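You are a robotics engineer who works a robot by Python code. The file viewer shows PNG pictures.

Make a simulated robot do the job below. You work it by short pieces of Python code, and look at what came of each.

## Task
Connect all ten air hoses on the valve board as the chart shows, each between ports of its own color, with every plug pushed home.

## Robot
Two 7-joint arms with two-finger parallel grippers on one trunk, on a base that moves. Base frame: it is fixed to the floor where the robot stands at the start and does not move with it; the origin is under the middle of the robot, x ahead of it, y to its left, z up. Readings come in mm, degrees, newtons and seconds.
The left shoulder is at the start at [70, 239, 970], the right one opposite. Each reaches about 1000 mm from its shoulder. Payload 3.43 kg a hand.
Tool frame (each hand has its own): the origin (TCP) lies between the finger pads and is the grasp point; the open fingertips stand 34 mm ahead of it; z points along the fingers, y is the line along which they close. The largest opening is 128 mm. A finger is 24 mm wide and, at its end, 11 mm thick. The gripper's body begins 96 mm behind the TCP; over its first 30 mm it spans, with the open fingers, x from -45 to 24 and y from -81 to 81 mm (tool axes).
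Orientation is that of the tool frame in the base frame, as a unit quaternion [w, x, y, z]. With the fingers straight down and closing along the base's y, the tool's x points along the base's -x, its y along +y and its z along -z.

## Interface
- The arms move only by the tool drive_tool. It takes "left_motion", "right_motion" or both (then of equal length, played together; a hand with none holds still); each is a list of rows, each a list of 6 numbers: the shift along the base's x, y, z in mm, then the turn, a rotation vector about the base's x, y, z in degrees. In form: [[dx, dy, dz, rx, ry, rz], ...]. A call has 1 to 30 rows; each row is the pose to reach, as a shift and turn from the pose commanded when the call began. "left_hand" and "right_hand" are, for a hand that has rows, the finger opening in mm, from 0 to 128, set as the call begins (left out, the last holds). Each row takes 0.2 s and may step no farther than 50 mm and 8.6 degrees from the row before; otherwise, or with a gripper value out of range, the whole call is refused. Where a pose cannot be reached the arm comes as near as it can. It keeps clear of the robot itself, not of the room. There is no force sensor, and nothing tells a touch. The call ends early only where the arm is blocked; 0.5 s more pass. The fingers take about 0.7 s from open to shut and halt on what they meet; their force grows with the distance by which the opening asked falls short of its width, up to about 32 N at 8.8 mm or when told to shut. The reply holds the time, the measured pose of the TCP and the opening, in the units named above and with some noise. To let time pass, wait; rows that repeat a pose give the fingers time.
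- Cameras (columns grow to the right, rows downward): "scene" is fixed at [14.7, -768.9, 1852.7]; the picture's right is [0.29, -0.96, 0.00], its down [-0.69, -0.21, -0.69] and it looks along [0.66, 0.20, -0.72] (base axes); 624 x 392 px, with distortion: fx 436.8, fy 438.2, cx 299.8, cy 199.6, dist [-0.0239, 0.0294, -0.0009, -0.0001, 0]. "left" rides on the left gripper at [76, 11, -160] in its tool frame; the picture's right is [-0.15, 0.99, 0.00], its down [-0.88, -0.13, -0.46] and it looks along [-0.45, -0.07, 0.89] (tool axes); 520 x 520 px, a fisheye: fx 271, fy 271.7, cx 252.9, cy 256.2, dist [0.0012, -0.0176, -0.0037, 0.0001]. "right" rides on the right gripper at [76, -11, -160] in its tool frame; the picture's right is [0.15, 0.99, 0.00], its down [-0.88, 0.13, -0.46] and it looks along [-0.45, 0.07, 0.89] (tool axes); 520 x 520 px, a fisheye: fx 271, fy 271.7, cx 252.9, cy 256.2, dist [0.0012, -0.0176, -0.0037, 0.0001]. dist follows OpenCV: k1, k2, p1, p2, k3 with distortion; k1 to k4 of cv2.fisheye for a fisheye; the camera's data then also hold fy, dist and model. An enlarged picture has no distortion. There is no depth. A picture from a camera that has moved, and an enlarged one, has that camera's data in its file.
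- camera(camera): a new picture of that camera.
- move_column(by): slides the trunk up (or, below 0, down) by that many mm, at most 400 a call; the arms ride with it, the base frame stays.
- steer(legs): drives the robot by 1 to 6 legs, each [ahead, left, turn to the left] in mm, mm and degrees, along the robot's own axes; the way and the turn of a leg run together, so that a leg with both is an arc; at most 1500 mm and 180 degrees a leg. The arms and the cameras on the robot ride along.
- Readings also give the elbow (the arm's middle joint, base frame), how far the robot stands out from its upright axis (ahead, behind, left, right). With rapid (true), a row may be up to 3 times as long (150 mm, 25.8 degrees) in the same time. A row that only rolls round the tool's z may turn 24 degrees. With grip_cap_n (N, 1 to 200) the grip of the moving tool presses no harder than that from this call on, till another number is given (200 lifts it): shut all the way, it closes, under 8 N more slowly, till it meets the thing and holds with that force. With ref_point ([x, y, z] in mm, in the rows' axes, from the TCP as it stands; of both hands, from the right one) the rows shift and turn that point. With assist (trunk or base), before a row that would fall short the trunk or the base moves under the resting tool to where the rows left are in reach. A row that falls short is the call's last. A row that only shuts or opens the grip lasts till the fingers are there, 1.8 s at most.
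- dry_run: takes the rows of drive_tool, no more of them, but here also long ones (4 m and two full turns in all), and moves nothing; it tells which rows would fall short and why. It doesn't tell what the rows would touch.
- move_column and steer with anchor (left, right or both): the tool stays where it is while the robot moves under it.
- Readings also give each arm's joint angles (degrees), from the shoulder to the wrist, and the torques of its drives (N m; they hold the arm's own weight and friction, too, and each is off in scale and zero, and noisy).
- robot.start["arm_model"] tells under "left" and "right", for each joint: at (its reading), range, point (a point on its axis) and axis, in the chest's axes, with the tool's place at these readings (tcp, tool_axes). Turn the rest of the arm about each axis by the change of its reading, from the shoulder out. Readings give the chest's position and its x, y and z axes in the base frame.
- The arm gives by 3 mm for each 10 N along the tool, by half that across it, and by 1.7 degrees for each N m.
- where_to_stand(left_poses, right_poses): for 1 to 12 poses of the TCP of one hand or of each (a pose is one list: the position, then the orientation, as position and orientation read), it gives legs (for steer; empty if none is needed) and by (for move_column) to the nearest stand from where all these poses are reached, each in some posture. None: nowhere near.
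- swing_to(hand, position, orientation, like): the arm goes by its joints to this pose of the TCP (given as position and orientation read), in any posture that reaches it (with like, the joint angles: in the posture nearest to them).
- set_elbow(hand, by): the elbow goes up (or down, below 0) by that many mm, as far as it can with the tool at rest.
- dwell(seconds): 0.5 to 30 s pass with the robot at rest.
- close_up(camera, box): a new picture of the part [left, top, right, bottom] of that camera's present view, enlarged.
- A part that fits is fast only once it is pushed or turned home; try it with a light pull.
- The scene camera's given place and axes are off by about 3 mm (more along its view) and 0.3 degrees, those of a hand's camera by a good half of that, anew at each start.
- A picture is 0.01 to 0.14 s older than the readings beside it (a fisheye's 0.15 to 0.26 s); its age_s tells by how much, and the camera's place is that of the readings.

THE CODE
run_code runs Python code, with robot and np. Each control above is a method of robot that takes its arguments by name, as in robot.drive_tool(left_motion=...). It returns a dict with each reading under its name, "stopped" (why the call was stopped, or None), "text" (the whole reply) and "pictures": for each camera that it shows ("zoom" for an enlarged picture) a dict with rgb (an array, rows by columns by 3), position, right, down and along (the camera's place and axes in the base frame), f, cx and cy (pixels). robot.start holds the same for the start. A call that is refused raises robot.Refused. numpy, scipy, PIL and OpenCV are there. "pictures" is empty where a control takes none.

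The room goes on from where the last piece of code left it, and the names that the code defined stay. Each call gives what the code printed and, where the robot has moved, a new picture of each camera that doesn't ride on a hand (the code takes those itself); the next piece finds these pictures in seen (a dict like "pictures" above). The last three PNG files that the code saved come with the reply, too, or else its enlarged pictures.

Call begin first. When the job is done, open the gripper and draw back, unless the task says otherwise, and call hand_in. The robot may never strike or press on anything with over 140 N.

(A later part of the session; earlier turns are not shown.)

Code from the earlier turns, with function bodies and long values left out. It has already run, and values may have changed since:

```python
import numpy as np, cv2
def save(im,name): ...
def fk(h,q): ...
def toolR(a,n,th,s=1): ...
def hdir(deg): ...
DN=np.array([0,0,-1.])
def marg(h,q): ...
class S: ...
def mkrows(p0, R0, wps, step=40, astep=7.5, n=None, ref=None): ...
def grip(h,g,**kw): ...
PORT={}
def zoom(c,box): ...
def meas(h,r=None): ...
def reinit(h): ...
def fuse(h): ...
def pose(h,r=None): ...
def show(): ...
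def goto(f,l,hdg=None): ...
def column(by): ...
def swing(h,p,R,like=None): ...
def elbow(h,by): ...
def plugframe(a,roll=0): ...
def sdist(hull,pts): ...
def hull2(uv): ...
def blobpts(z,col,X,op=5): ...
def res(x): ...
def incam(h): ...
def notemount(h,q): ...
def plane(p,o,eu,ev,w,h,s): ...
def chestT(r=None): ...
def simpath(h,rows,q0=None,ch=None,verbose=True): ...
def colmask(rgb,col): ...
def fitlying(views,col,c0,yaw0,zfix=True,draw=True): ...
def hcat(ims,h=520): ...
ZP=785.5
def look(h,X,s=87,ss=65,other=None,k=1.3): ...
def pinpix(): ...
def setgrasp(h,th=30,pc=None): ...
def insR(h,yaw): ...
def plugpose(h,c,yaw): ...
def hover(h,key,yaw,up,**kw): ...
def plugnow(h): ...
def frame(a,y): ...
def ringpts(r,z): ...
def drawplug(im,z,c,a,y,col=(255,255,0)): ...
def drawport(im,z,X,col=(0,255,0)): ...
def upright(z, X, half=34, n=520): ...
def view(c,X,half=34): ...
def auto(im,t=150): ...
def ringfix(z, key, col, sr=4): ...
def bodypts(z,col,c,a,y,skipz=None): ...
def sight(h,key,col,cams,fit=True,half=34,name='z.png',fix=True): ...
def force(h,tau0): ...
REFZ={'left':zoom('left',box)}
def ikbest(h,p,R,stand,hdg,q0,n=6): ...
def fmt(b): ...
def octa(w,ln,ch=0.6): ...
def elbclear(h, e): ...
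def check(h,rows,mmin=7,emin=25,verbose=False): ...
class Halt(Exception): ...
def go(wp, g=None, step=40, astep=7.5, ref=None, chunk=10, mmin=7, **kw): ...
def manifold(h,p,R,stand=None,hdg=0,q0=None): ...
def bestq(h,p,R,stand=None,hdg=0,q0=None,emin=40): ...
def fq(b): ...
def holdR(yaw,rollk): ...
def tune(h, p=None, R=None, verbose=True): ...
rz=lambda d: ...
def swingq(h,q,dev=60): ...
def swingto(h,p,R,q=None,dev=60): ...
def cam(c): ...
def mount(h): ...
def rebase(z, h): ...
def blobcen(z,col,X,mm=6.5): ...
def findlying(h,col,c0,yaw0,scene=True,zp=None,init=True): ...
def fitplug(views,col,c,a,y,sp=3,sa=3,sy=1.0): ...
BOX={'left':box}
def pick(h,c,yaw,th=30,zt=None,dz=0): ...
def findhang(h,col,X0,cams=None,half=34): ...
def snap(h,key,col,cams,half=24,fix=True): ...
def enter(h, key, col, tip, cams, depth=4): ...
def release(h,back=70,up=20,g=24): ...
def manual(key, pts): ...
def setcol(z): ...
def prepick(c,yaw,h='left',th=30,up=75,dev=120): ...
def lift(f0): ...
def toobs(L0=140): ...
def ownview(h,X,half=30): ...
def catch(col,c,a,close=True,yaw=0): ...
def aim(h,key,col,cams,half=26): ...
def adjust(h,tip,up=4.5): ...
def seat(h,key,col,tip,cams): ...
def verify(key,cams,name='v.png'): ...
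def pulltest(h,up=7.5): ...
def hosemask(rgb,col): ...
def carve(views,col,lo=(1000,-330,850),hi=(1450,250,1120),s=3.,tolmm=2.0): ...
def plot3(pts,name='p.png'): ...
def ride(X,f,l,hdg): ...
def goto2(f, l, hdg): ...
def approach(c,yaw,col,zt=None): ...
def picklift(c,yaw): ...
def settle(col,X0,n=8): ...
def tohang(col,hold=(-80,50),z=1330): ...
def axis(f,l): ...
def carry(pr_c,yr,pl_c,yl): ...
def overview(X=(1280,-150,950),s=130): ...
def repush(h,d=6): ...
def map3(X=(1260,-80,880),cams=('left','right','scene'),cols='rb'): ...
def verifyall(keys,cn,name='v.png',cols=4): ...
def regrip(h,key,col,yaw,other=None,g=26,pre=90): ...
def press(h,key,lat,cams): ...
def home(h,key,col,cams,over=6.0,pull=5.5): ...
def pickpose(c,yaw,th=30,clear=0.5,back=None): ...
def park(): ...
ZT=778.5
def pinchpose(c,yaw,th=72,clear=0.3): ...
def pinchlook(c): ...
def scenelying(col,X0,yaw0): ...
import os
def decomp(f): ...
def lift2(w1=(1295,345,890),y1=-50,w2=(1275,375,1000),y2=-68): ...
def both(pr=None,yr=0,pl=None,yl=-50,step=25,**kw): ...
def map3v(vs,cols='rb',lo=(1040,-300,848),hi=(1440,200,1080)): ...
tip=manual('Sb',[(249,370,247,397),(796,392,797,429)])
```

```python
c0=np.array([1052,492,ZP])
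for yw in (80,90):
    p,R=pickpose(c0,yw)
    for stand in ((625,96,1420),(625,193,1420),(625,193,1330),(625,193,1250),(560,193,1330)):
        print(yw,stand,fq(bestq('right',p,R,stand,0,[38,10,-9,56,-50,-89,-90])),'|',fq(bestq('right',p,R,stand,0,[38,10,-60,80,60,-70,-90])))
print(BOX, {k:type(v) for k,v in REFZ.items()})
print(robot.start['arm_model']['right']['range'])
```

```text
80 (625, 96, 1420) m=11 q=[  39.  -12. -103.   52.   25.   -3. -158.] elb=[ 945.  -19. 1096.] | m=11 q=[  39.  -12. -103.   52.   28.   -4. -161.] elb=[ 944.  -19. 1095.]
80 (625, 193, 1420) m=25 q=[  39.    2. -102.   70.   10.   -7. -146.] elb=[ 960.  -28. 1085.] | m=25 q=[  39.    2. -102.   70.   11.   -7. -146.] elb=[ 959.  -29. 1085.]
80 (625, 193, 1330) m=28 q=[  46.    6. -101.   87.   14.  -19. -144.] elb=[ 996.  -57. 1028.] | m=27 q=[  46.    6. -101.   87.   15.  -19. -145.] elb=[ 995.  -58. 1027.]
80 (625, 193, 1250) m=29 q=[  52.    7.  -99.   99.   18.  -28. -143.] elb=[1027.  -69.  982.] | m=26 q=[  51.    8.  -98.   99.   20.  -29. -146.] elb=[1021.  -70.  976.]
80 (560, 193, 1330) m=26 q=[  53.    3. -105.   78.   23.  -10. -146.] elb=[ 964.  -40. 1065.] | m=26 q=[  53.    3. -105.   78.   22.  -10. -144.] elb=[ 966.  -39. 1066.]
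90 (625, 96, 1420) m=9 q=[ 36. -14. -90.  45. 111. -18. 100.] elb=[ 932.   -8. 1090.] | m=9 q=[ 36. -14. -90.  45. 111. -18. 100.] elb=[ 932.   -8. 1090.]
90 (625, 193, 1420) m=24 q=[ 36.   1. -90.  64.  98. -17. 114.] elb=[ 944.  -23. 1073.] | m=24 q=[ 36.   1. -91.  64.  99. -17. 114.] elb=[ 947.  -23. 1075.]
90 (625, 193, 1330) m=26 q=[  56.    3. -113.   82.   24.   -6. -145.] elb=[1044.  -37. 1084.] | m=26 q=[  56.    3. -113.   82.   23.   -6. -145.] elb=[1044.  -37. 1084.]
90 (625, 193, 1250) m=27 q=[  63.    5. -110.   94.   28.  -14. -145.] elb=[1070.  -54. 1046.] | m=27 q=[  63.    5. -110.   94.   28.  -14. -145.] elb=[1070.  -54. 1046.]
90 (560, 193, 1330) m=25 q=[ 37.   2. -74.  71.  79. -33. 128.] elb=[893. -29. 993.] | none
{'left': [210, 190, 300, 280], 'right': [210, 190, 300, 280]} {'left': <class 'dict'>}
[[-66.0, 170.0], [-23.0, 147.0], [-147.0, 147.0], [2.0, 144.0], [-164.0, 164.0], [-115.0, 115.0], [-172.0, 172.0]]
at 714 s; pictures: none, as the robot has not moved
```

```python
p,R=pickpose(c0,85)
for stand in ((625,96,1420),(625,96,1300),(625,193,1420),(625,193,1330),(560,96,1330)):
    seen_=[]
    for q0 in ([30,10,-30,90,-50,-60,-90],[30,10,-30,90,0,-60,150],[30,10,-30,90,-60,60,0],[30,10,-30,90,90,60,0],[30,10,-30,90,-90,-60,-100]):
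        s=fq(bestq('left',p,R,stand,0,q0))
        if s not in seen_: seen_.append(s);print(stand,s)
for yw in (-30,-45,-60):
    p,R=plugpose('left',PORT['2r']+[0,0,13],yw)
    for stand in ((625,96,1420),(660,60,1380)):print('2r left',yw,stand,fq(bestq('left',p,R,stand,0)))
```

```text
(625, 96, 1420) m=22 q=[ -3.  -1. -10.  86. -61. -92. -82.] elb=[706. 322. 991.]
(625, 96, 1420) m=13 q=[  59.   21. -133.   86.   50. -102.    1.] elb=[1029.  471. 1190.]
(625, 96, 1420) m=3 q=[  47.   28. -111.   86. -148.  112.  168.] elb=[ 970.  512. 1143.]
(625, 96, 1420) m=22 q=[ -3.  -1. -10.  86. 119.  92.  98.] elb=[706. 323. 991.]
(625, 96, 1420) m=23 q=[ -2.  -0. -11.  86. -60. -92. -82.] elb=[707. 327. 991.]
(625, 96, 1300) m=18 q=[  -4.   -5.   -7.  107.  -67.  -97. -102.] elb=[699. 294. 873.]
(625, 96, 1300) m=8 q=[  75.   24. -139.  107.   60. -106.    9.] elb=[1072.  490. 1171.]
(625, 96, 1300) m=17 q=[ -3.  -4.  -7. 107. 114.  98.  78.] elb=[700. 299. 872.]
(625, 96, 1300) m=17 q=[ -4.  -5.  -7. 107. 114.  98.  78.] elb=[700. 297. 872.]
(625, 96, 1300) m=18 q=[  -4.   -5.   -7.  107.  -67.  -97. -103.] elb=[699. 293. 873.]
(625, 193, 1420) m=16 q=[ -1.  -7. -17.  81. -66. -98. -77.] elb=[719. 369. 996.]
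(625, 193, 1420) m=11 q=[  60.    9. -136.   81.   61. -102.    5.] elb=[1050.  475. 1186.]
(625, 193, 1420) none
(625, 193, 1420) m=16 q=[ -0.  -6. -19.  81. 116.  99. 103.] elb=[722. 376. 995.]
(625, 193, 1420) m=16 q=[ -0.  -6. -19.  81. -64. -99. -77.] elb=[722. 378. 995.]
(625, 193, 1330) m=12 q=[  -3.  -11.  -15.   98.  -73. -101.  -93.] elb=[704. 343. 910.]
(625, 193, 1330) none
(625, 193, 1330) m=4 q=[  72.    8. -141.   98. -109.  103. -168.] elb=[1092.  477. 1179.]
(625, 193, 1330) m=12 q=[ -3. -11. -15.  98. 108. 101.  87.] elb=[704. 344. 910.]
(625, 193, 1330) m=13 q=[  -2.  -10.  -16.   98.  -71. -102.  -92.] elb=[706. 352. 909.]
(560, 96, 1330) m=19 q=[  5.  -4.  -7.  93. -64. -96. -96.] elb=[697. 305. 907.]
(560, 96, 1330) none
(560, 96, 1330) m=2 q=[  64.   28. -120.   93. -133.  112.  170.] elb=[ 972.  513. 1143.]
(560, 96, 1330) m=19 q=[  5.  -4.  -7.  93. 116.  96.  84.] elb=[697. 305. 907.]
(560, 96, 1330) m=18 q=[  5.  -3.  -8.  93. -63. -97. -96.] elb=[697. 309. 907.]
2r left -30 (625, 96, 1420) m=15 q=[ 58.  -8. -90.  49.  43. -48.  40.] elb=[1049.  246. 1198.]
2r left -30 (660, 60, 1380) m=25 q=[ 56.   2. -84.  71.  36. -61.  46.] elb=[1087.  284. 1145.]
2r left -45 (625, 96, 1420) m=17 q=[ 58.  -6. -89.  47.  55. -43.  16.] elb=[1054.  261. 1201.]
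2r left -45 (660, 60, 1380) m=25 q=[ 48.   2. -67.  70.  36. -62.  15.] elb=[1055.  286. 1102.]
2r left -60 (625, 96, 1420) m=17 q=[ 60.  -6. -90.  40.  75. -41. -14.] elb=[1059.  257. 1212.]
2r left -60 (660, 60, 1380) m=26 q=[ 49.   3. -66.  65.  49. -60.  -7.] elb=[1063.  292. 1112.]
at 714 s; pictures: none, as the robot has not moved
```

```python
go({'left':[([1130,250,1050],toolR(DN,hdir(-80),15))]});show()
pp,Rp=pickpose(c0,85);p1=pp-hdir(85)*10+[0,0,130]
b=bestq('left',p1,Rp,q0=[-3,-1,-10,86,-61,-92,-82]);print(p1,fq(b))
rows=mkrows(*pose('left'),[(p1,Rp)]);o=simpath('left',rows)
```

```text
left [1128.3  252.1 1049.6] z [0.04, -0.26, -0.97] gap 23.9 q [ 44.  40. -54. 120.  66. -93. -15.] elb [ 949.  594. 1191.]
right [1087.7 -382.5  969.2] z [0.41, 0.58, -0.71] gap 127.8 q [ 24.  83. -64.  98. 140. -28. -90.] elb [ 735. -565. 1355.]
t 715.7 chest [ 625.2   96.4 1420.1] hd -45.1
[1048.8  455.5  936.4] m=17 q=[  -3.   -6.   -7.  109.  -68.  -98. -104.] elb=[700. 286. 994.]
True [ 46.  40. -57. 120.  63. -98. -15.] [ 956.  590. 1193.]
True [  47.   40.  -60.  120.   61. -103.  -14.] [ 960.  589. 1196.]
True [  48.   40.  -64.  120.   58. -107.  -14.] [ 963.  587. 1197.]
True [  48.   39.  -67.  120.   55. -111.  -14.] [ 966.  584. 1197.]
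True [  53.   40.  -77.  120.   54. -112.  -12.] [ 978.  586. 1215.]
True [  58.   40.  -87.  119.   54. -112.   -9.] [ 993.  584. 1236.]
True [  63.   38.  -97.  118.   54. -112.   -5.] [1009.  576. 1254.]
True [  67.   36. -107.  116.   54. -112.   -2.] [1025.  564. 1267.]
True [  70.   33. -116.  114.   55. -112.    1.] [1040.  547. 1276.]
True [  71.   30. -125.  112.   56. -112.    4.] [1052.  527. 1279.]
True [  72.   27. -132.  109.   58. -112.    7.] [1062.  505. 1276.]
at 716 s; pictures: scene
```

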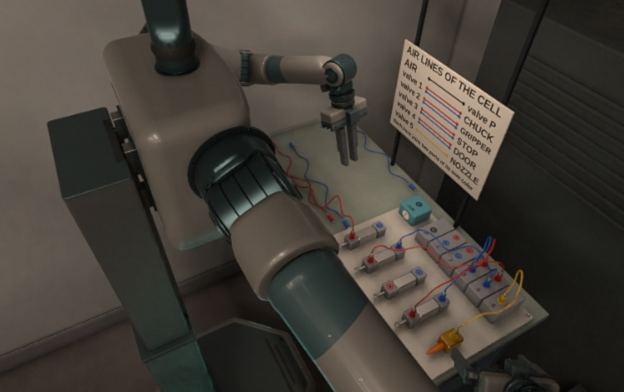

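```python
def jpath(h,qa,qb,n=9):
    cc,C=chestT()
    for s in np.linspace(0,1,n):
        q=(1-s)*np.array(qa,float)+s*np.array(qb,float);t,R,P,A=fk(h,q);t=C@t+cc
        print(q.round(),'tcp',t.round(),'z',(C@R)[:,2].round(2),'elb',(C@P[3]+cc).round(),'wr',(C@P[5]+cc).round(),'dGr',round(np.linalg.norm(t-PORT['Gr']-[0,0,36])))
p1=pp-hdir(85)*10+[0,0,110]
b=bestq('left',p1,Rp,q0=[-3,-1,-10,86,-61,-92,-82]);print(fq(b))
jpath('left',S.r['left_joint angles'],b[0])
```

```text
m=17 q=[  -4.   -6.   -7.  106.  -68.  -96. -101.] elb=[697. 286. 994.]
[ 44.  40. -54. 120.  66. -93. -15.] tcp [1126.  252. 1051.] z [ 0.  -0.3 -1. ] elb [ 949.  593. 1188.] wr [1116.  313. 1279.] dGr 229
[ 38.  35. -48. 118.  49. -94. -25.] tcp [1175.  239. 1037.] z [ 0.2 -0.2 -0.9] elb [ 940.  559. 1146.] wr [1117.  294. 1259.] dGr 226
[ 32.  29. -42. 116.  33. -94. -36.] tcp [1215.  242. 1026.] z [ 0.4 -0.2 -0.9] elb [ 922.  523. 1107.] wr [1117.  279. 1237.] dGr 238
[ 26.  23. -36. 115.  16. -94. -47.] tcp [1240.  260. 1013.] z [ 0.5 -0.  -0.8] elb [ 896.  485. 1071.] wr [1114.  268. 1212.] dGr 254
[ 20.  17. -30. 113.  -1. -95. -58.] tcp [1247.  293.  996.] z [ 0.6  0.1 -0.8] elb [ 864.  446. 1041.] wr [1108.  260. 1184.] dGr 268
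[ 14.  11. -24. 111. -17. -95. -68.] tcp [1231.  336.  973.] z [ 0.6  0.3 -0.8] elb [ 827.  406. 1018.] wr [1099.  256. 1152.] dGr 279
[  8.   5. -18. 109. -34. -96. -79.] tcp [1191.  382.  949.] z [ 0.5  0.5 -0.7] elb [ 785.  366. 1002.] wr [1083.  254. 1115.] dGr 291
[  2.  -0. -13. 107. -51. -96. -90.] tcp [1128.  424.  928.] z [ 0.3  0.7 -0.6] elb [742. 326. 993.] wr [1061.  253. 1076.] dGr 309
[  -4.   -6.   -7.  106.  -68.  -96. -101.] tcp [1049.  456.  916.] z [ 0.1  0.9 -0.5] elb [697. 286. 994.] wr [1031.  252. 1034.] dGr 336
at 716 s; pictures: none, as the robot has not moved
```

```python
QBACK=np.array(S.r['left_joint angles'],float)
swingto('left',p1,Rp,b[0],dev=220);show()
c,yaw=findlying('left','r',c0,85,scene=False)
```

```text
left [1048.2  455.   917.6] z [0.08, 0.86, -0.5] gap 23.9 q [  -4.   -6.   -6.  106.  -67.  -96. -101.] elb [697. 287. 992.]
right [1087.7 -382.5  969.2] z [0.41, 0.58, -0.71] gap 127.8 q [ 24.  83. -64.  98. 140. -28. -90.] elb [ 735. -565. 1355.]
t 719.9 chest [ 623.2   96.3 1419.4] hd -45.1
plug [1048.3  492.4  785.5] 100.3
at 720 s; pictures: scene, z.png
```

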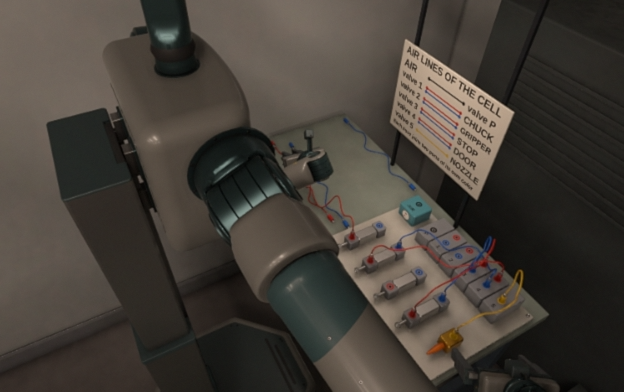

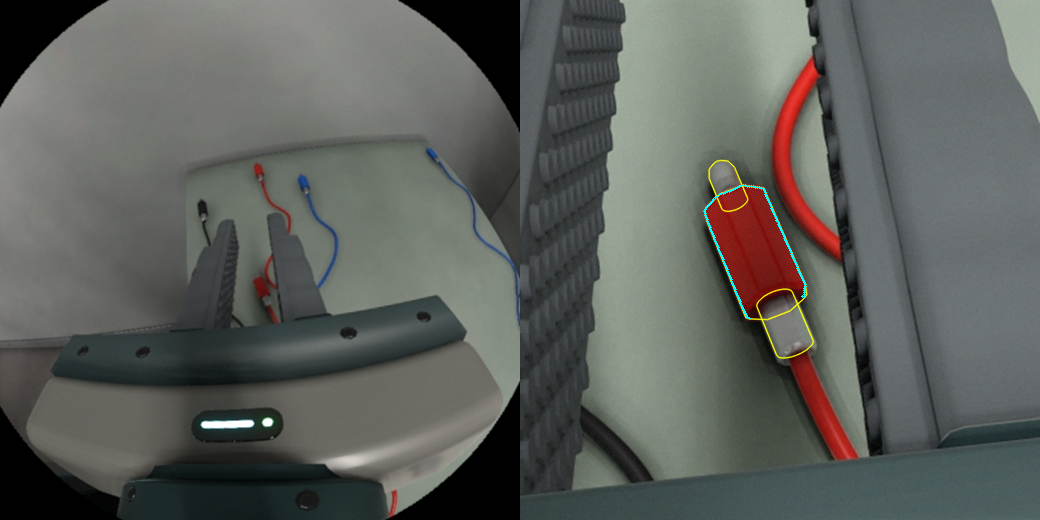

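```python
yaw=98
pp,Rp=pickpose(c,yaw)
go({'left':[(pp+[0,0,40],Rp)]},step=20);c,yaw=findlying('left','r',c,100,scene=False);os.replace('z.png','e.png');show()
```

```text
plug [1052.2  490.3  785.5] 100.2
left [1050.3  467.2  849.3] z [-0.12, 0.86, -0.5] gap 23.9 q [  2.  -8.   0.  88. -68. -98. -86.] elb [742. 275. 997.]
right [1087.7 -382.5  969.1] z [0.41, 0.58, -0.71] gap 127.8 q [ 24.  83. -64.  98. 140. -28. -90.] elb [ 735. -565. 1355.]
t 721.7 chest [ 623.6   96.4 1419.4] hd -45.1
at 722 s; pictures: scene, e.png
```

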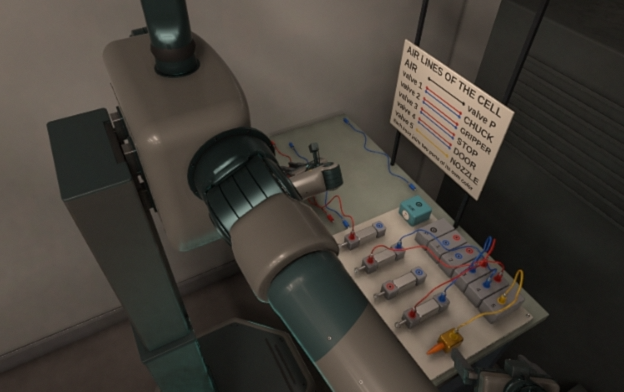

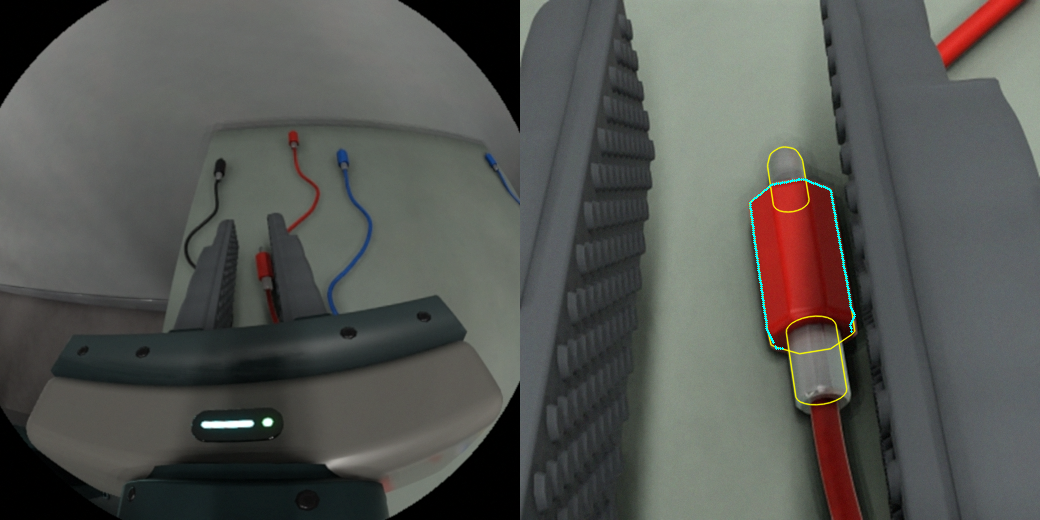

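```python
pp,Rp=pickpose(c,100,clear=0.0)
go({'left':[(pp+[0,0,16],Rp)]},step=15);go({'left':[(pp+[0,0,3.0],Rp)]},step=5,fz=False)
print('meas-cmd',meas('left')[0]-pose('left')[0],'corner z',(meas('left')[0]+Rp@[-12,0,34])[2]-ZT)
print(grip('left',0));z1=zoom('left',BOX['left'])
c2=c+[-20,-6,0];p2,R2=pickpose(c2,92,clear=0.0)
go({'left':[(pp+[0,0,11],Rp),(p2+[0,0,11],R2)]},step=8,fz=False);z2=zoom('left',BOX['left'])
save(hcat([auto(z1['rgb']),auto(z2['rgb'])]),'g.png');show()
```

```text
meas-cmd [-0.4 -0.4  1.1] corner z 4.107695154586736
11.7
left [1035.   455.7  816.1] z [-0.03, 0.86, -0.5] gap 11.7 q [ -2.  -8.  -3.  87. -67. -92. -84.] elb [708. 281. 995.]
right [1087.7 -382.3  969.2] z [0.41, 0.58, -0.71] gap 127.8 q [ 24.  83. -64.  98. 140. -28. -90.] elb [ 735. -565. 1355.]
t 726.3 chest [ 624.8   95.5 1419.1] hd -45.1
at 726 s; pictures: scene, g.png
```

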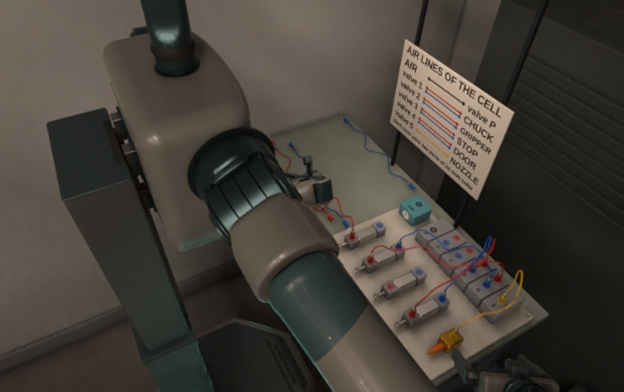

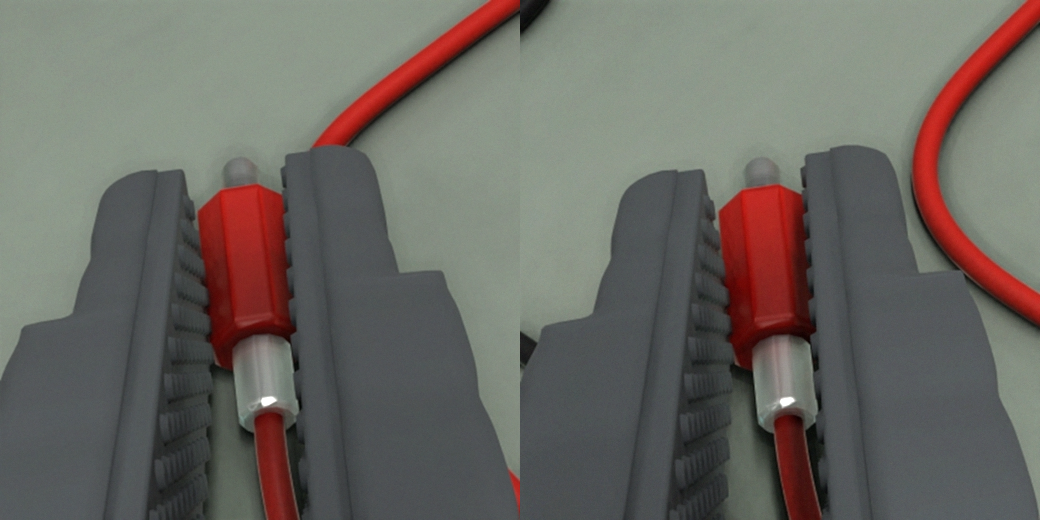

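```python
go({'left':[(p2+[0,0,2.0],R2)]},step=4,fz=False);grip('left',21)
go({'left':[(p2+[0,0,16],R2)]},step=7,fz=False)
c,yaw=findlying('left','r',c2,92,scene=False)
assert np.linalg.norm(c-c2)<6 and abs(yaw-92)<10
z1=pick('left',c,yaw);save(auto(z1['rgb']),'g.png');show()
```

```text
plug [1033.3  486.7  785.5] 93.4
gap 11.7 pc [-4.3  0.  33.3]
left [1034.9  459.5  824.8] z [-0.06, 0.87, -0.5] gap 11.7 q [ -2.  -8.  -2.  88. -68. -94. -84.] elb [712. 278. 997.]
right [1088.6 -383.6  969.2] z [0.4, 0.58, -0.71] gap 127.8 q [ 24.  83. -64.  98. 140. -28. -90.] elb [ 735. -565. 1355.]
t 732.2 chest [ 624.3   95.1 1420.2] hd -45.1
at 732 s; pictures: scene, z.png, g.png
```

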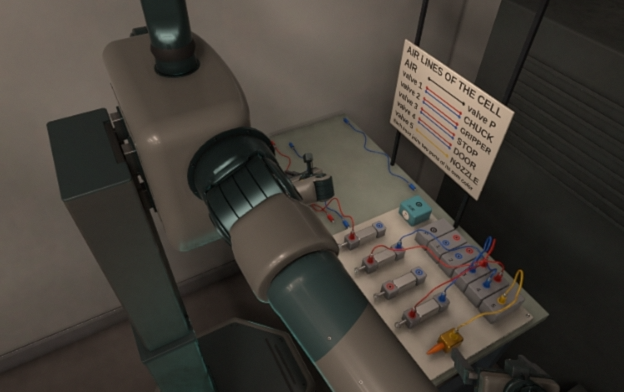

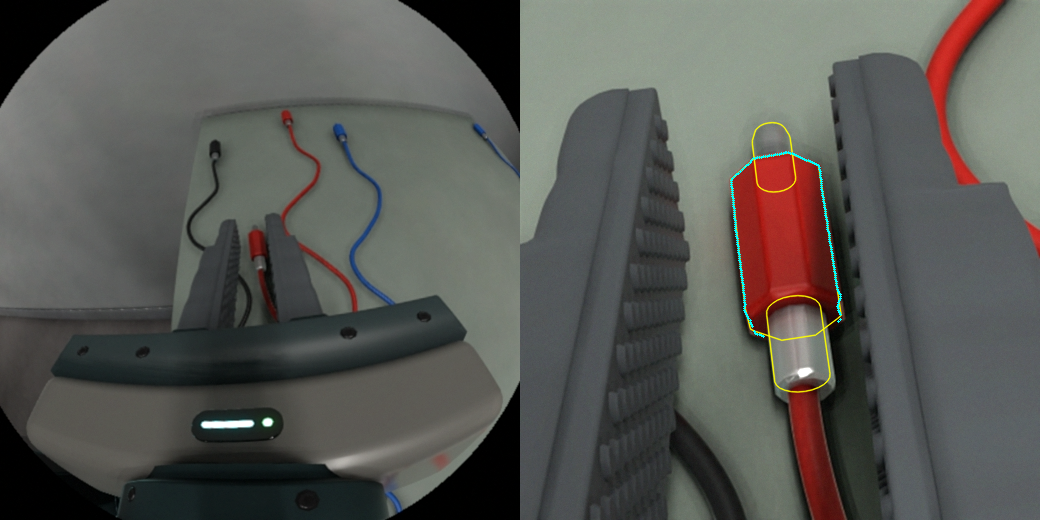

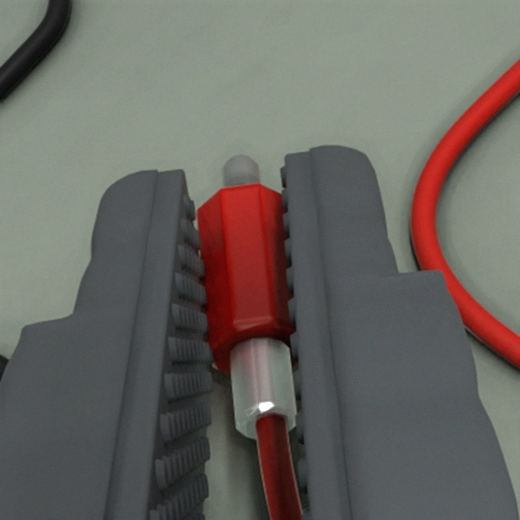

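```python
p,R=pose('left')
go({'left':[([1050,455,920],pickpose(c,85)[1])]},step=25)
pt,Rt=plugpose('left',[1200,200,1070],-70);b=bestq('left',pt,Rt,q0=QBACK);print(fq(b))
M=[m for m in manifold('left',pt,Rt,q0=QBACK) if m[1][1]<590 and m[2]>18];b=M[int(np.argmax([m[1][2] for m in M]))];print(fq(b))
jpath('left',S.r['left_joint angles'],b[0])
swingto('left',pt,Rt,b[0],dev=220);show()
overview((1200,100,900),150)
```

```text
m=26 q=[ 41.  35. -40. 114.  66. -89. -14.] elb=[ 950.  561. 1161.]
m=30 q=[ 46.  39. -49. 114.  69. -81. -11.] elb=[ 960.  588. 1197.]
[  -4.   -7.   -6.  106.  -68.  -96. -102.] tcp [1050.  454.  921.] z [ 0.1  0.9 -0.5] elb [699. 279. 995.] wr [1033.  251. 1040.] dGr 335
[  3.  -1. -11. 107. -51. -94. -90.] tcp [1137.  424.  931.] z [ 0.3  0.7 -0.6] elb [745. 319. 994.] wr [1066.  254. 1079.] dGr 310
[  9.   4. -17. 108. -34. -92. -79.] tcp [1208.  382.  954.] z [ 0.5  0.5 -0.7] elb [ 790.  360. 1003.] wr [1092.  258. 1118.] dGr 298
[ 15.  10. -22. 109. -17. -90. -68.] tcp [1256.  334.  981.] z [ 0.6  0.3 -0.7] elb [ 833.  400. 1020.] wr [1111.  262. 1154.] dGr 295
[ 21.  16. -28. 110.   0. -88. -56.] tcp [1279.  289. 1009.] z [ 0.7  0.1 -0.8] elb [ 872.  440. 1044.] wr [1126.  269. 1188.] dGr 294
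[ 28.  22. -33. 111.  18. -87. -45.] tcp [1281.  251. 1034.] z [ 0.6 -0.1 -0.8] elb [ 906.  479. 1076.] wr [1137.  279. 1219.] dGr 289
[ 34.  28. -38. 112.  35. -85. -34.] tcp [1263.  227. 1055.] z [ 0.5 -0.3 -0.8] elb [ 932.  517. 1113.] wr [1145.  292. 1248.] dGr 281
[ 40.  34. -44. 113.  52. -83. -22.] tcp [1233.  217. 1075.] z [ 0.3 -0.4 -0.8] elb [ 950.  553. 1154.] wr [1150.  309. 1276.] dGr 274
[ 46.  39. -49. 114.  69. -81. -11.] tcp [1193.  219. 1097.] z [ 0.2 -0.5 -0.9] elb [ 960.  588. 1197.] wr [1153.  330. 1301.] dGr 273
Traceback (most recent call last):
  File "code166", line 6, in <module>
    swingto('left',pt,Rt,b[0],dev=220);show()
    ~~~~~~~^^^^^^^^^^^^^^^^^^^^^^^^^^^
  File "code55", line 11, in swingto
    swingq(h,q,dev);swing(h,p,R,like=q)
                    ~~~~~^^^^^^^^^^^^^^
Refused: it found no way there; nothing moved
at 734 s; pictures: scene
```

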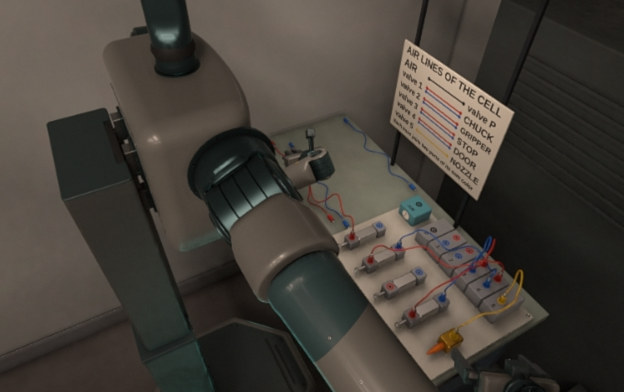

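```python
def jwps(h,qb,n=9):
    cc,C=chestT();qa=np.array(S.r[h+'_joint angles'],float);out=[]
    for s in np.linspace(0,1,n)[1:]:
        t,R,P,A=fk(h,(1-s)*qa+s*np.array(qb,float));out.append((C@t+cc,C@R))
    return out
w=jwps('left',[41,35,-40,114,66,-89,-14]);w[-1]=(pt,Rt)
o=simpath('left',mkrows(*pose('left'),w),verbose=False)
for k in o[::3]+o[-1:]: print(k[1],k[0].round(),k[2].round(),round(marg('left',k[0])))
go({'left':w});show();overview((1200,100,900),150)
```

```text
True [  -2.   -8.   -5.  106.  -64.  -93. -100.] [711. 276. 996.] 15
True [  3.  -9.  -3. 108. -52. -87. -95.] [ 745.  265. 1000.] 14
True [  7. -11.   0. 109. -39. -83. -94.] [ 778.  251. 1008.] 12
True [ 12. -14.   4. 110. -25. -84. -94.] [ 813.  232. 1021.] 9
True [ 19. -18.  11. 111. -11. -94. -95.] [ 855.  205. 1045.] 5
False [  25.  -20.   15.  113.   -3. -112.  -88.] [ 893.  197. 1067.] 3
True [  30.   15.  -15.  114.   51. -112.  -29.] [ 926.  439. 1075.] 3
True [  30.   15.  -15.  114.   51. -112.  -29.] [ 926.  439. 1075.] 3
CHECK left ik False margin 3 at 14 [  23.  -20.   14.  112.   -5. -105.  -91.] elbow clear 120 end [  30.   15.  -15.  114.   51. -112.  -29.] [ 926.  439. 1075.]
Traceback (most recent call last):
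  File "code167", line 9, in <module>
    go({'left':w});show();overview((1200,100,900),150)
    ~~^^^^^^^^^^^^
Halt
at 734 s; pictures: none, as the robot has not moved
```

```python
qb=np.array([41,35,-40,114,66,-89,-14.]);qa=np.array(S.r['left_joint angles'],float)
qm=(qa+qb)/2;w=jwps('left',qm,2)
swingto('left',w[-1][0],w[-1][1],qm,dev=150);show()
swingto('left',pt,Rt,qb,dev=150);show();overview((1200,100,900),150)
```

```text
left [1261.   309.8  988.7] z [0.57, 0.12, -0.81] gap 11.7 q [ 19.  14. -23. 111.  -0. -93. -57.] elb [ 860.  430. 1033.]
right [1088.7 -383.7  969.1] z [0.41, 0.58, -0.71] gap 127.8 q [ 24.  83. -64.  98. 140. -28. -90.] elb [ 735. -565. 1355.]
t 736.4 chest [ 626.1   96.7 1419.8] hd -45.1
left [1193.3  219.3 1096.1] z [0.17, -0.47, -0.87] gap 11.7 q [ 41.  35. -40. 115.  66. -88. -14.] elb [ 950.  565. 1164.]
right [1088.7 -383.5  969.3] z [0.41, 0.58, -0.71] gap 127.8 q [ 24.  83. -64.  98. 140. -28. -90.] elb [ 733. -562. 1353.]
t 738.9 chest [ 624.7   97.4 1418.8] hd -45.1
at 739 s; pictures: scene, s.png
```

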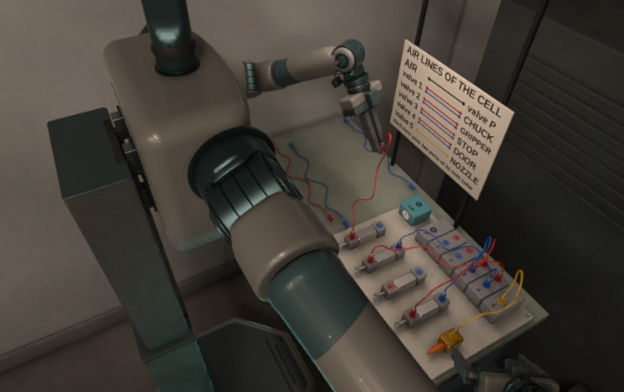

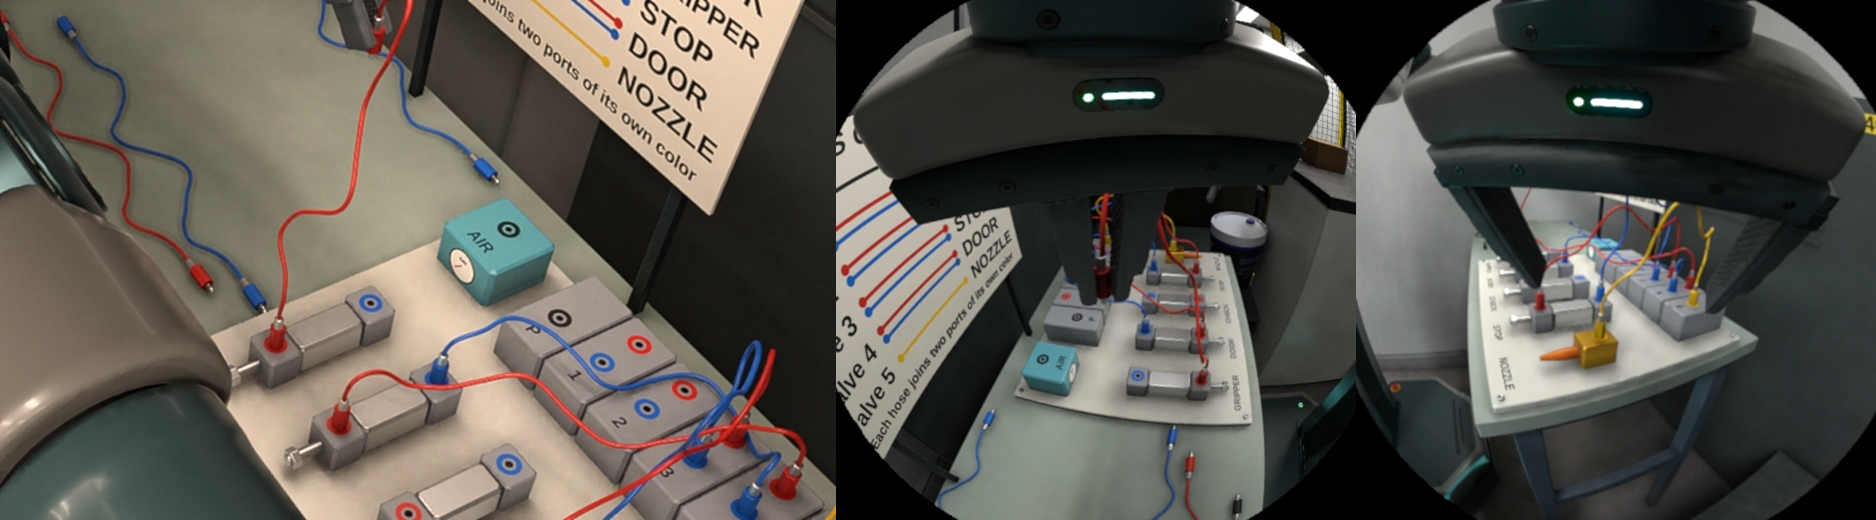

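```python
for stand in ((625,96,1420),(630,55,1400),(645,50,1400),(645,50,1360)):
    print(stand)
    for yw in (-40,-55):
        p,R=plugpose('left',PORT['2r']+[0,0,13],yw);print('  L',yw,fq(bestq('left',p,R,stand,0)))
    for pv,hv,tv in (([1045,-150,1005],12,45),([1045,-190,990],20,45),([1030,-130,960],10,35),([1060,-100,980],5,45)):
        print('  R',pv,fq(bestq('right',pv,toolR(DN,hdir(hv),tv),stand,0,[30,60,-60,120,40,-70,40])))
print(S.r['text'][-600:])
```

```text
(625, 96, 1420)
  L -40 m=17 q=[ 59.  -6. -91.  48.  51. -44.  26.] elb=[1054.  258. 1203.]
  L -55 m=17 q=[ 59.  -6. -88.  43.  66. -42.  -3.] elb=[1056.  261. 1205.]
  R [1045, -150, 1005] none
  R [1045, -190, 990] m=6 q=[-14.  -5.  26. 138.  32. -89. -37.] elb=[ 620. -116.  998.]
  R [1030, -130, 960] m=4 q=[-18.  -2.   4. 140.   8. -88. -12.] elb=[ 595. -131. 1003.]
  R [1060, -100, 980] m=5 q=[-18.   2.  -7. 139.  -2. -76.   2.] elb=[ 590. -154. 1004.]
(630, 55, 1400)
  L -40 m=25 q=[ 60.   2. -89.  60.  48. -48.  29.] elb=[1068.  275. 1184.]
  L -55 m=25 q=[ 58.   2. -83.  56.  60. -47.   1.] elb=[1064.  280. 1177.]
  R [1045, -150, 1005] none
  R [1045, -190, 990] m=1 q=[-16.  -4.  17. 143.  26. -88. -28.] elb=[ 611. -166.  980.]
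  R [1030, -130, 960] m=1 q=[-16.   3.  -9. 143.   1. -91.   0.] elb=[ 610. -204.  981.]
  R [1060, -100, 980] m=3 q=[-16.   2. -16. 141. -10. -80.   8.] elb=[ 609. -188.  981.]
(645, 50, 1400)
  L -40 m=25 q=[ 50.   2. -72.  65.  37. -58.  22.] elb=[1048.  275. 1132.]
  L -55 m=25 q=[ 49.   2. -66.  61.  46. -57.  -4.] elb=[1046.  276. 1130.]
  R [1045, -150, 1005] none
  R [1045, -190, 990] none
  R [1030, -130, 960] none
  R [1060, -100, 980] m=2 q=[-18.   2. -17. 142. -11. -80.   8.] elb=[ 607. -192.  984.]
(645, 50, 1360)
  L -40 m=25 q=[ 49.   2. -65.  71.  34. -65.  19.] elb=[1045.  276. 1088.]
  L -55 m=26 q=[ 49.   3. -62.  67.  45. -63.  -3.] elb=[1049.  283. 1093.]
  R [1045, -150, 1005] none
  R [1045, -190, 990] none
  R [1030, -130, 960] none
  R [1060, -100, 980] none
, -0.03, 0.69, -0.12]
left_elbow: [1071.9, -272.2, 1164.1]
right_position: [498.6, -1041.0, 969.3]
right_orientation: [0.38, -0.081, 0.921, 0.032]
right_finger_gap: 127.8
right_joint angles: [24.0, 83.4, -64.3, 97.7, 140.2, -28.4, -90.2]
right_joint torques: [8.3, 21.77, 8.15, 0.05, 0.17, -0.01, 0.02]
right_elbow: [120.6, -915.6, 1352.9]
trunk travel left (down, up): [-900.0, 40.0]
robot x, y, heading: [506.4, -371.5, -45.1]
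stands out: [622.0, 299.0, 552.0, 732.0]
chest position: [510.6, -372.9, 1418.8]
chest axes: [[0.7033, -0.7109, -0.0028], [0.7109, 0.7033, 0.0012], [0.0011, -0.0029, 1.0]]
at 739 s; pictures: none, as the robot has not moved
```

```python
for stand in ((625,55,1400),(615,55,1420)):
    print(stand)
    p,R=plugpose('left',PORT['2r']+[0,0,13],-55);print('  L',fq(bestq('left',p,R,stand,0)))
    for pv,hv,tv in (([1135,-110,1020],8,60),([1135,-150,1040],18,60),([1130,-200,1050],28,60),([1130,-190,1060],25,50),([1110,-100,1000],5,55)):
        print('  R',pv,fq(bestq('right',pv,toolR(DN,hdir(hv),tv),stand,0,[30,60,-60,120,40,-70,40])),fq(bestq('right',pv,toolR(DN,hdir(hv),tv),stand,0,[24,83,-64,98,140,-28,-90])))
```

```text
(625, 55, 1400)
  L m=25 q=[ 61.   2. -90.  55.  66. -43.   2.] elb=[1070.  277. 1196.]
  R [1135, -110, 1020] m=8 q=[-11.   3. -11. 136.  -3. -65.   4.] elb=[ 643. -201.  975.] m=8 q=[-11.   3. -11. 136.  -3. -65.   4.] elb=[ 643. -200.  975.]
  R [1135, -150, 1040] m=7 q=[ -9.  -0.   6. 137.  22. -72. -19.] elb=[ 659. -183.  973.] m=7 q=[ -9.   0.   6. 137.  22. -72. -18.] elb=[ 659. -189.  973.]
  R [1130, -200, 1050] m=9 q=[ -4.  -1.  23. 135.  43. -85. -36.] elb=[ 697. -187.  971.] none
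  R [1130, -190, 1060] m=6 q=[  2.  -0.  18. 138.  31. -98. -26.] elb=[ 738. -191.  974.] m=6 q=[  2.   0.  17. 138.  31. -98. -26.] elb=[ 737. -193.  974.]
  R [1110, -100, 1000] m=7 q=[-13.   3. -16. 137. -10. -69.  10.] elb=[ 631. -200.  976.] m=7 q=[-13.   2. -15. 137.  -9. -69.   8.] elb=[ 628. -189.  976.]
(615, 55, 1420)
  L m=22 q=[ 60.  -1. -90.  47.  69. -41.  -4.] elb=[1054.  257. 1209.]
  R [1135, -110, 1020] m=12 q=[-11.   3. -11. 132.  -3. -61.   4.] elb=[ 633. -201.  995.] m=12 q=[-11.   3. -11. 132.  -3. -61.   4.] elb=[ 633. -201.  995.]
  R [1135, -150, 1040] m=10 q=[ -9.  -1.   6. 134.  23. -69. -21.] elb=[ 647. -183.  993.] m=10 q=[ -9.   1.   5. 134.  22. -68. -20.] elb=[ 646. -190.  993.]
  R [1130, -200, 1050] m=13 q=[ -5.   0.  21. 131.  43. -80. -37.] elb=[ 678. -198.  992.] none
  R [1130, -190, 1060] m=9 q=[  0.   2.  15. 135.  31. -92. -26.] elb=[ 716. -204.  993.] m=9 q=[ -0.   2.  15. 135.  31. -92. -26.] elb=[ 715. -206.  993.]
  R [1110, -100, 1000] m=11 q=[-13.   3. -15. 133.  -9. -66.  10.] elb=[ 620. -199.  996.] m=11 q=[-13.   3. -15. 133. -10. -66.  10.] elb=[ 621. -200.  996.]
at 739 s; pictures: none, as the robot has not moved
```

```python
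goto2(628,55,-45.5);setcol(1400)
Rv=toolR(DN,hdir(70),38)
print(fq(bestq('right',[1250,-280,1085],Rv)))
go({'right':[([1130,-400,1080],toolR(DN,hdir(60),42)),([1250,-280,1085],Rv)]},g={'right':40})
both(pl=[1290,0,1020],yl=-55);show()
overview((1300,-60,900),110)
```

```text
m=25 q=[ 32.  44. -15.  95.  81. -90. -48.] elb=[ 889. -475. 1153.]
left [1277.2   16.6 1048. ] z [0.28, -0.41, -0.87] gap 11.7 q [ 46.  13. -49.  98.  45. -86.   3.] elb [1022.  369. 1129.]
right [1248.6 -282.1 1084.5] z [0.21, 0.58, -0.79] gap 40.2 q [ 52.  63. -57.  96. 101. -62. -48.] elb [ 883. -551. 1281.]
t 746.4 chest [ 635.3   55.6 1403.4] hd -45.3
at 746 s; pictures: scene, s.png
```

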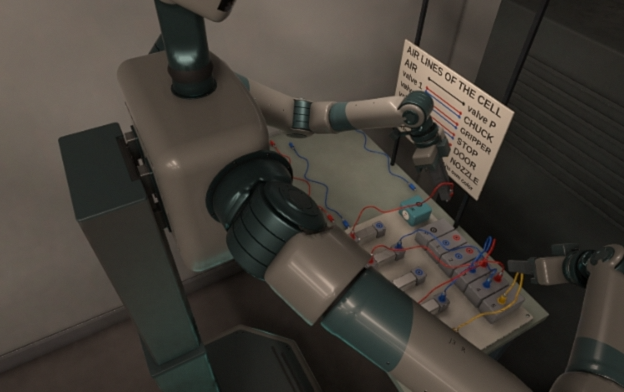

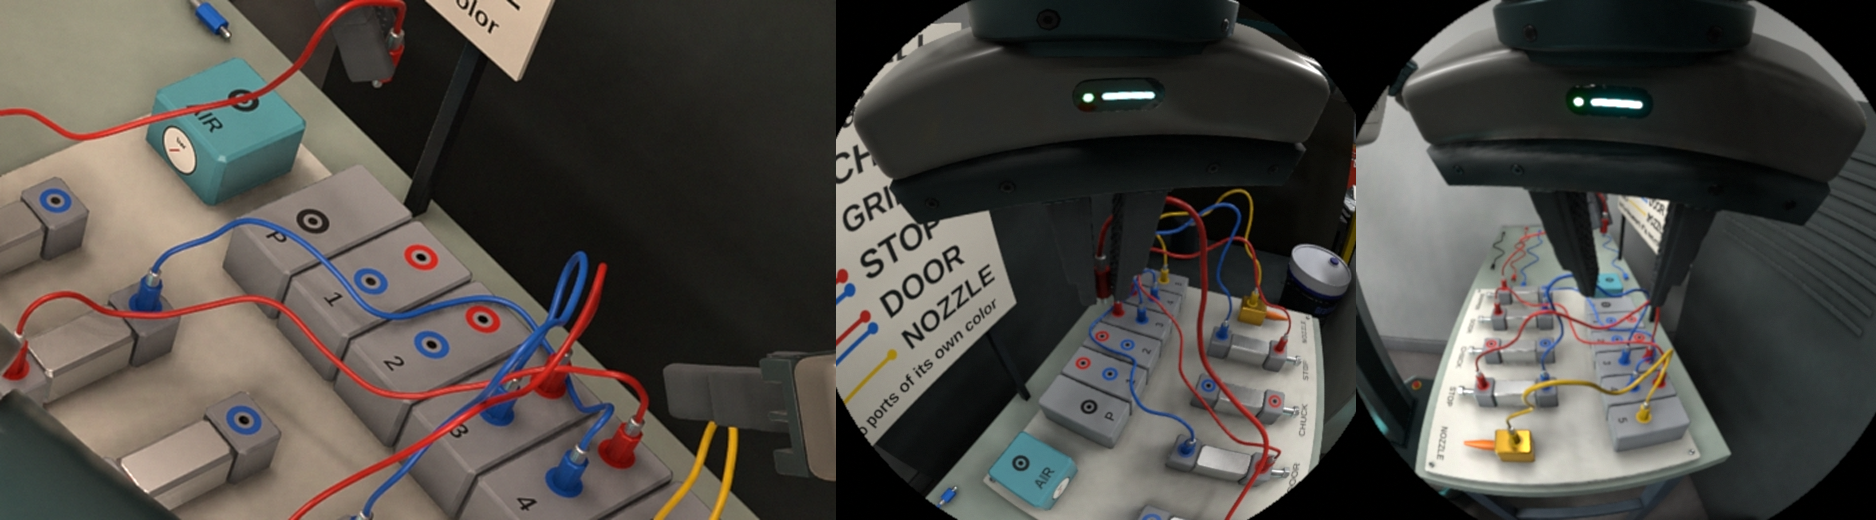

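```python
X=PORT['2r']+[-10,15,10]
vs=[view(cn,X,60) for cn in ('left','right','scene')]
save(hcat([auto(v['rgb']) for v in vs]),'z.png')
g=carve(vs,'b',lo=(1280,-135,844),hi=(1400,-10,900),s=1.5,tolmm=0.8)
from scipy.cluster.vq import kmeans2
if len(g):
    cen,lab=kmeans2(g.astype(float),22,minit='++',seed=1);print(cen[np.argsort(-cen[:,1])].round())
```

```text
[[1303.  -28.  846.]
 [1312.  -34.  847.]
 [1288.  -53.  855.]
 [1306.  -65.  849.]
 [1323.  -65.  846.]
 [1340.  -67.  845.]
 [1298.  -71.  861.]
 [1356.  -72.  845.]
 [1368.  -81.  846.]
 [1303.  -83.  846.]
 [1313.  -87.  847.]
 [1294.  -89.  894.]
 [1369.  -98.  850.]
 [1293. -100.  877.]
 [1359. -104.  863.]
 [1368. -109.  851.]
 [1351. -112.  873.]
 [1329. -117.  895.]
 [1364. -120.  853.]
 [1311. -131.  850.]
 [1311. -132.  865.]
 [1312. -134.  889.]]
at 746 s; pictures: z.png
```

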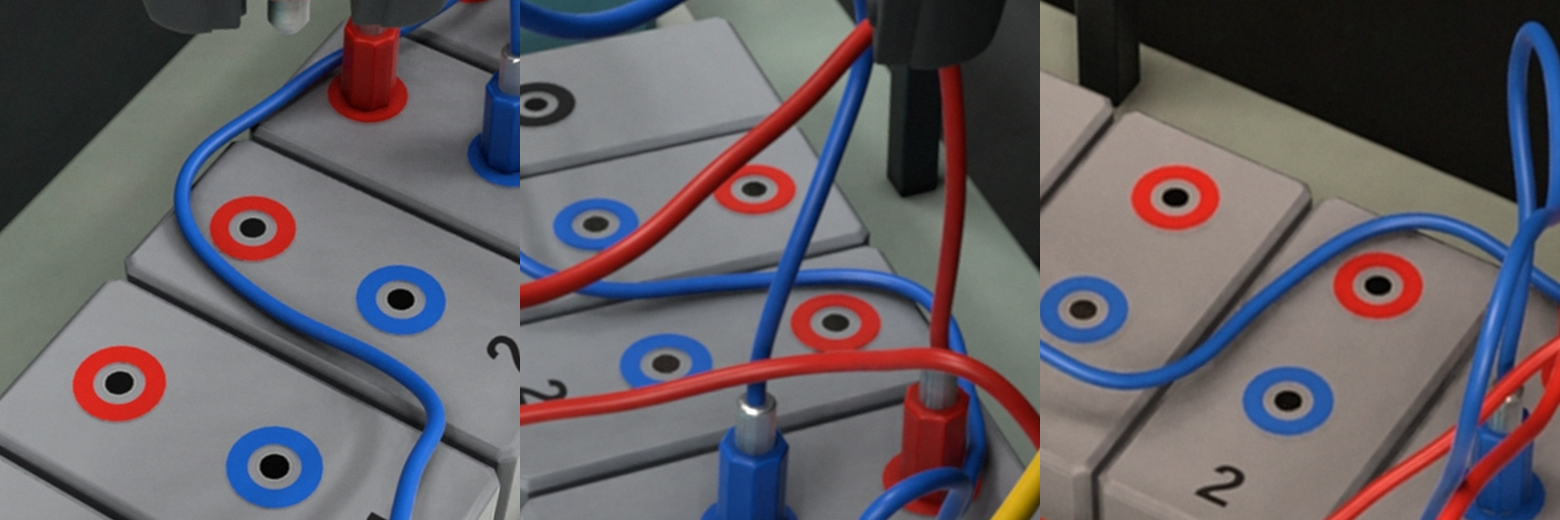

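```python
X=PORT['2r']
go({'left':[plugpose('left',[1335,-60,930],-55)]},ref=dict(S.pc),step=25)
go({'left':[plugpose('left',X+[0,0,22+20],-55),plugpose('left',X+[0,0,22+7],-55)]},ref=dict(S.pc),step=12)
aim('left','2r','r',['left','right','scene']);os.replace('z.png','e.png');overview((1300,-60,900),110);show()
```

```text
left ring 0.74 hole px [256. 392.]
right ring 0.63 hole px [247. 398.]
scene ring 0.67 hole px [260. 373.]
cmd tip [0.9 0.  6.3]
left [1342.3  -68.7  895.2] z [0.29, -0.41, -0.87] gap 11.7 q [ 46.  -2. -54.  60.  40. -62. -10.] elb [1020.  257. 1119.]
right [1248.7 -282.2 1084.6] z [0.21, 0.58, -0.79] gap 40.2 q [ 52.  63. -57.  96. 100. -62. -48.] elb [ 883. -551. 1281.]
t 749.9 chest [ 635.5   55.2 1403.4] hd -45.3
at 750 s; pictures: scene, e.png, s.png
```

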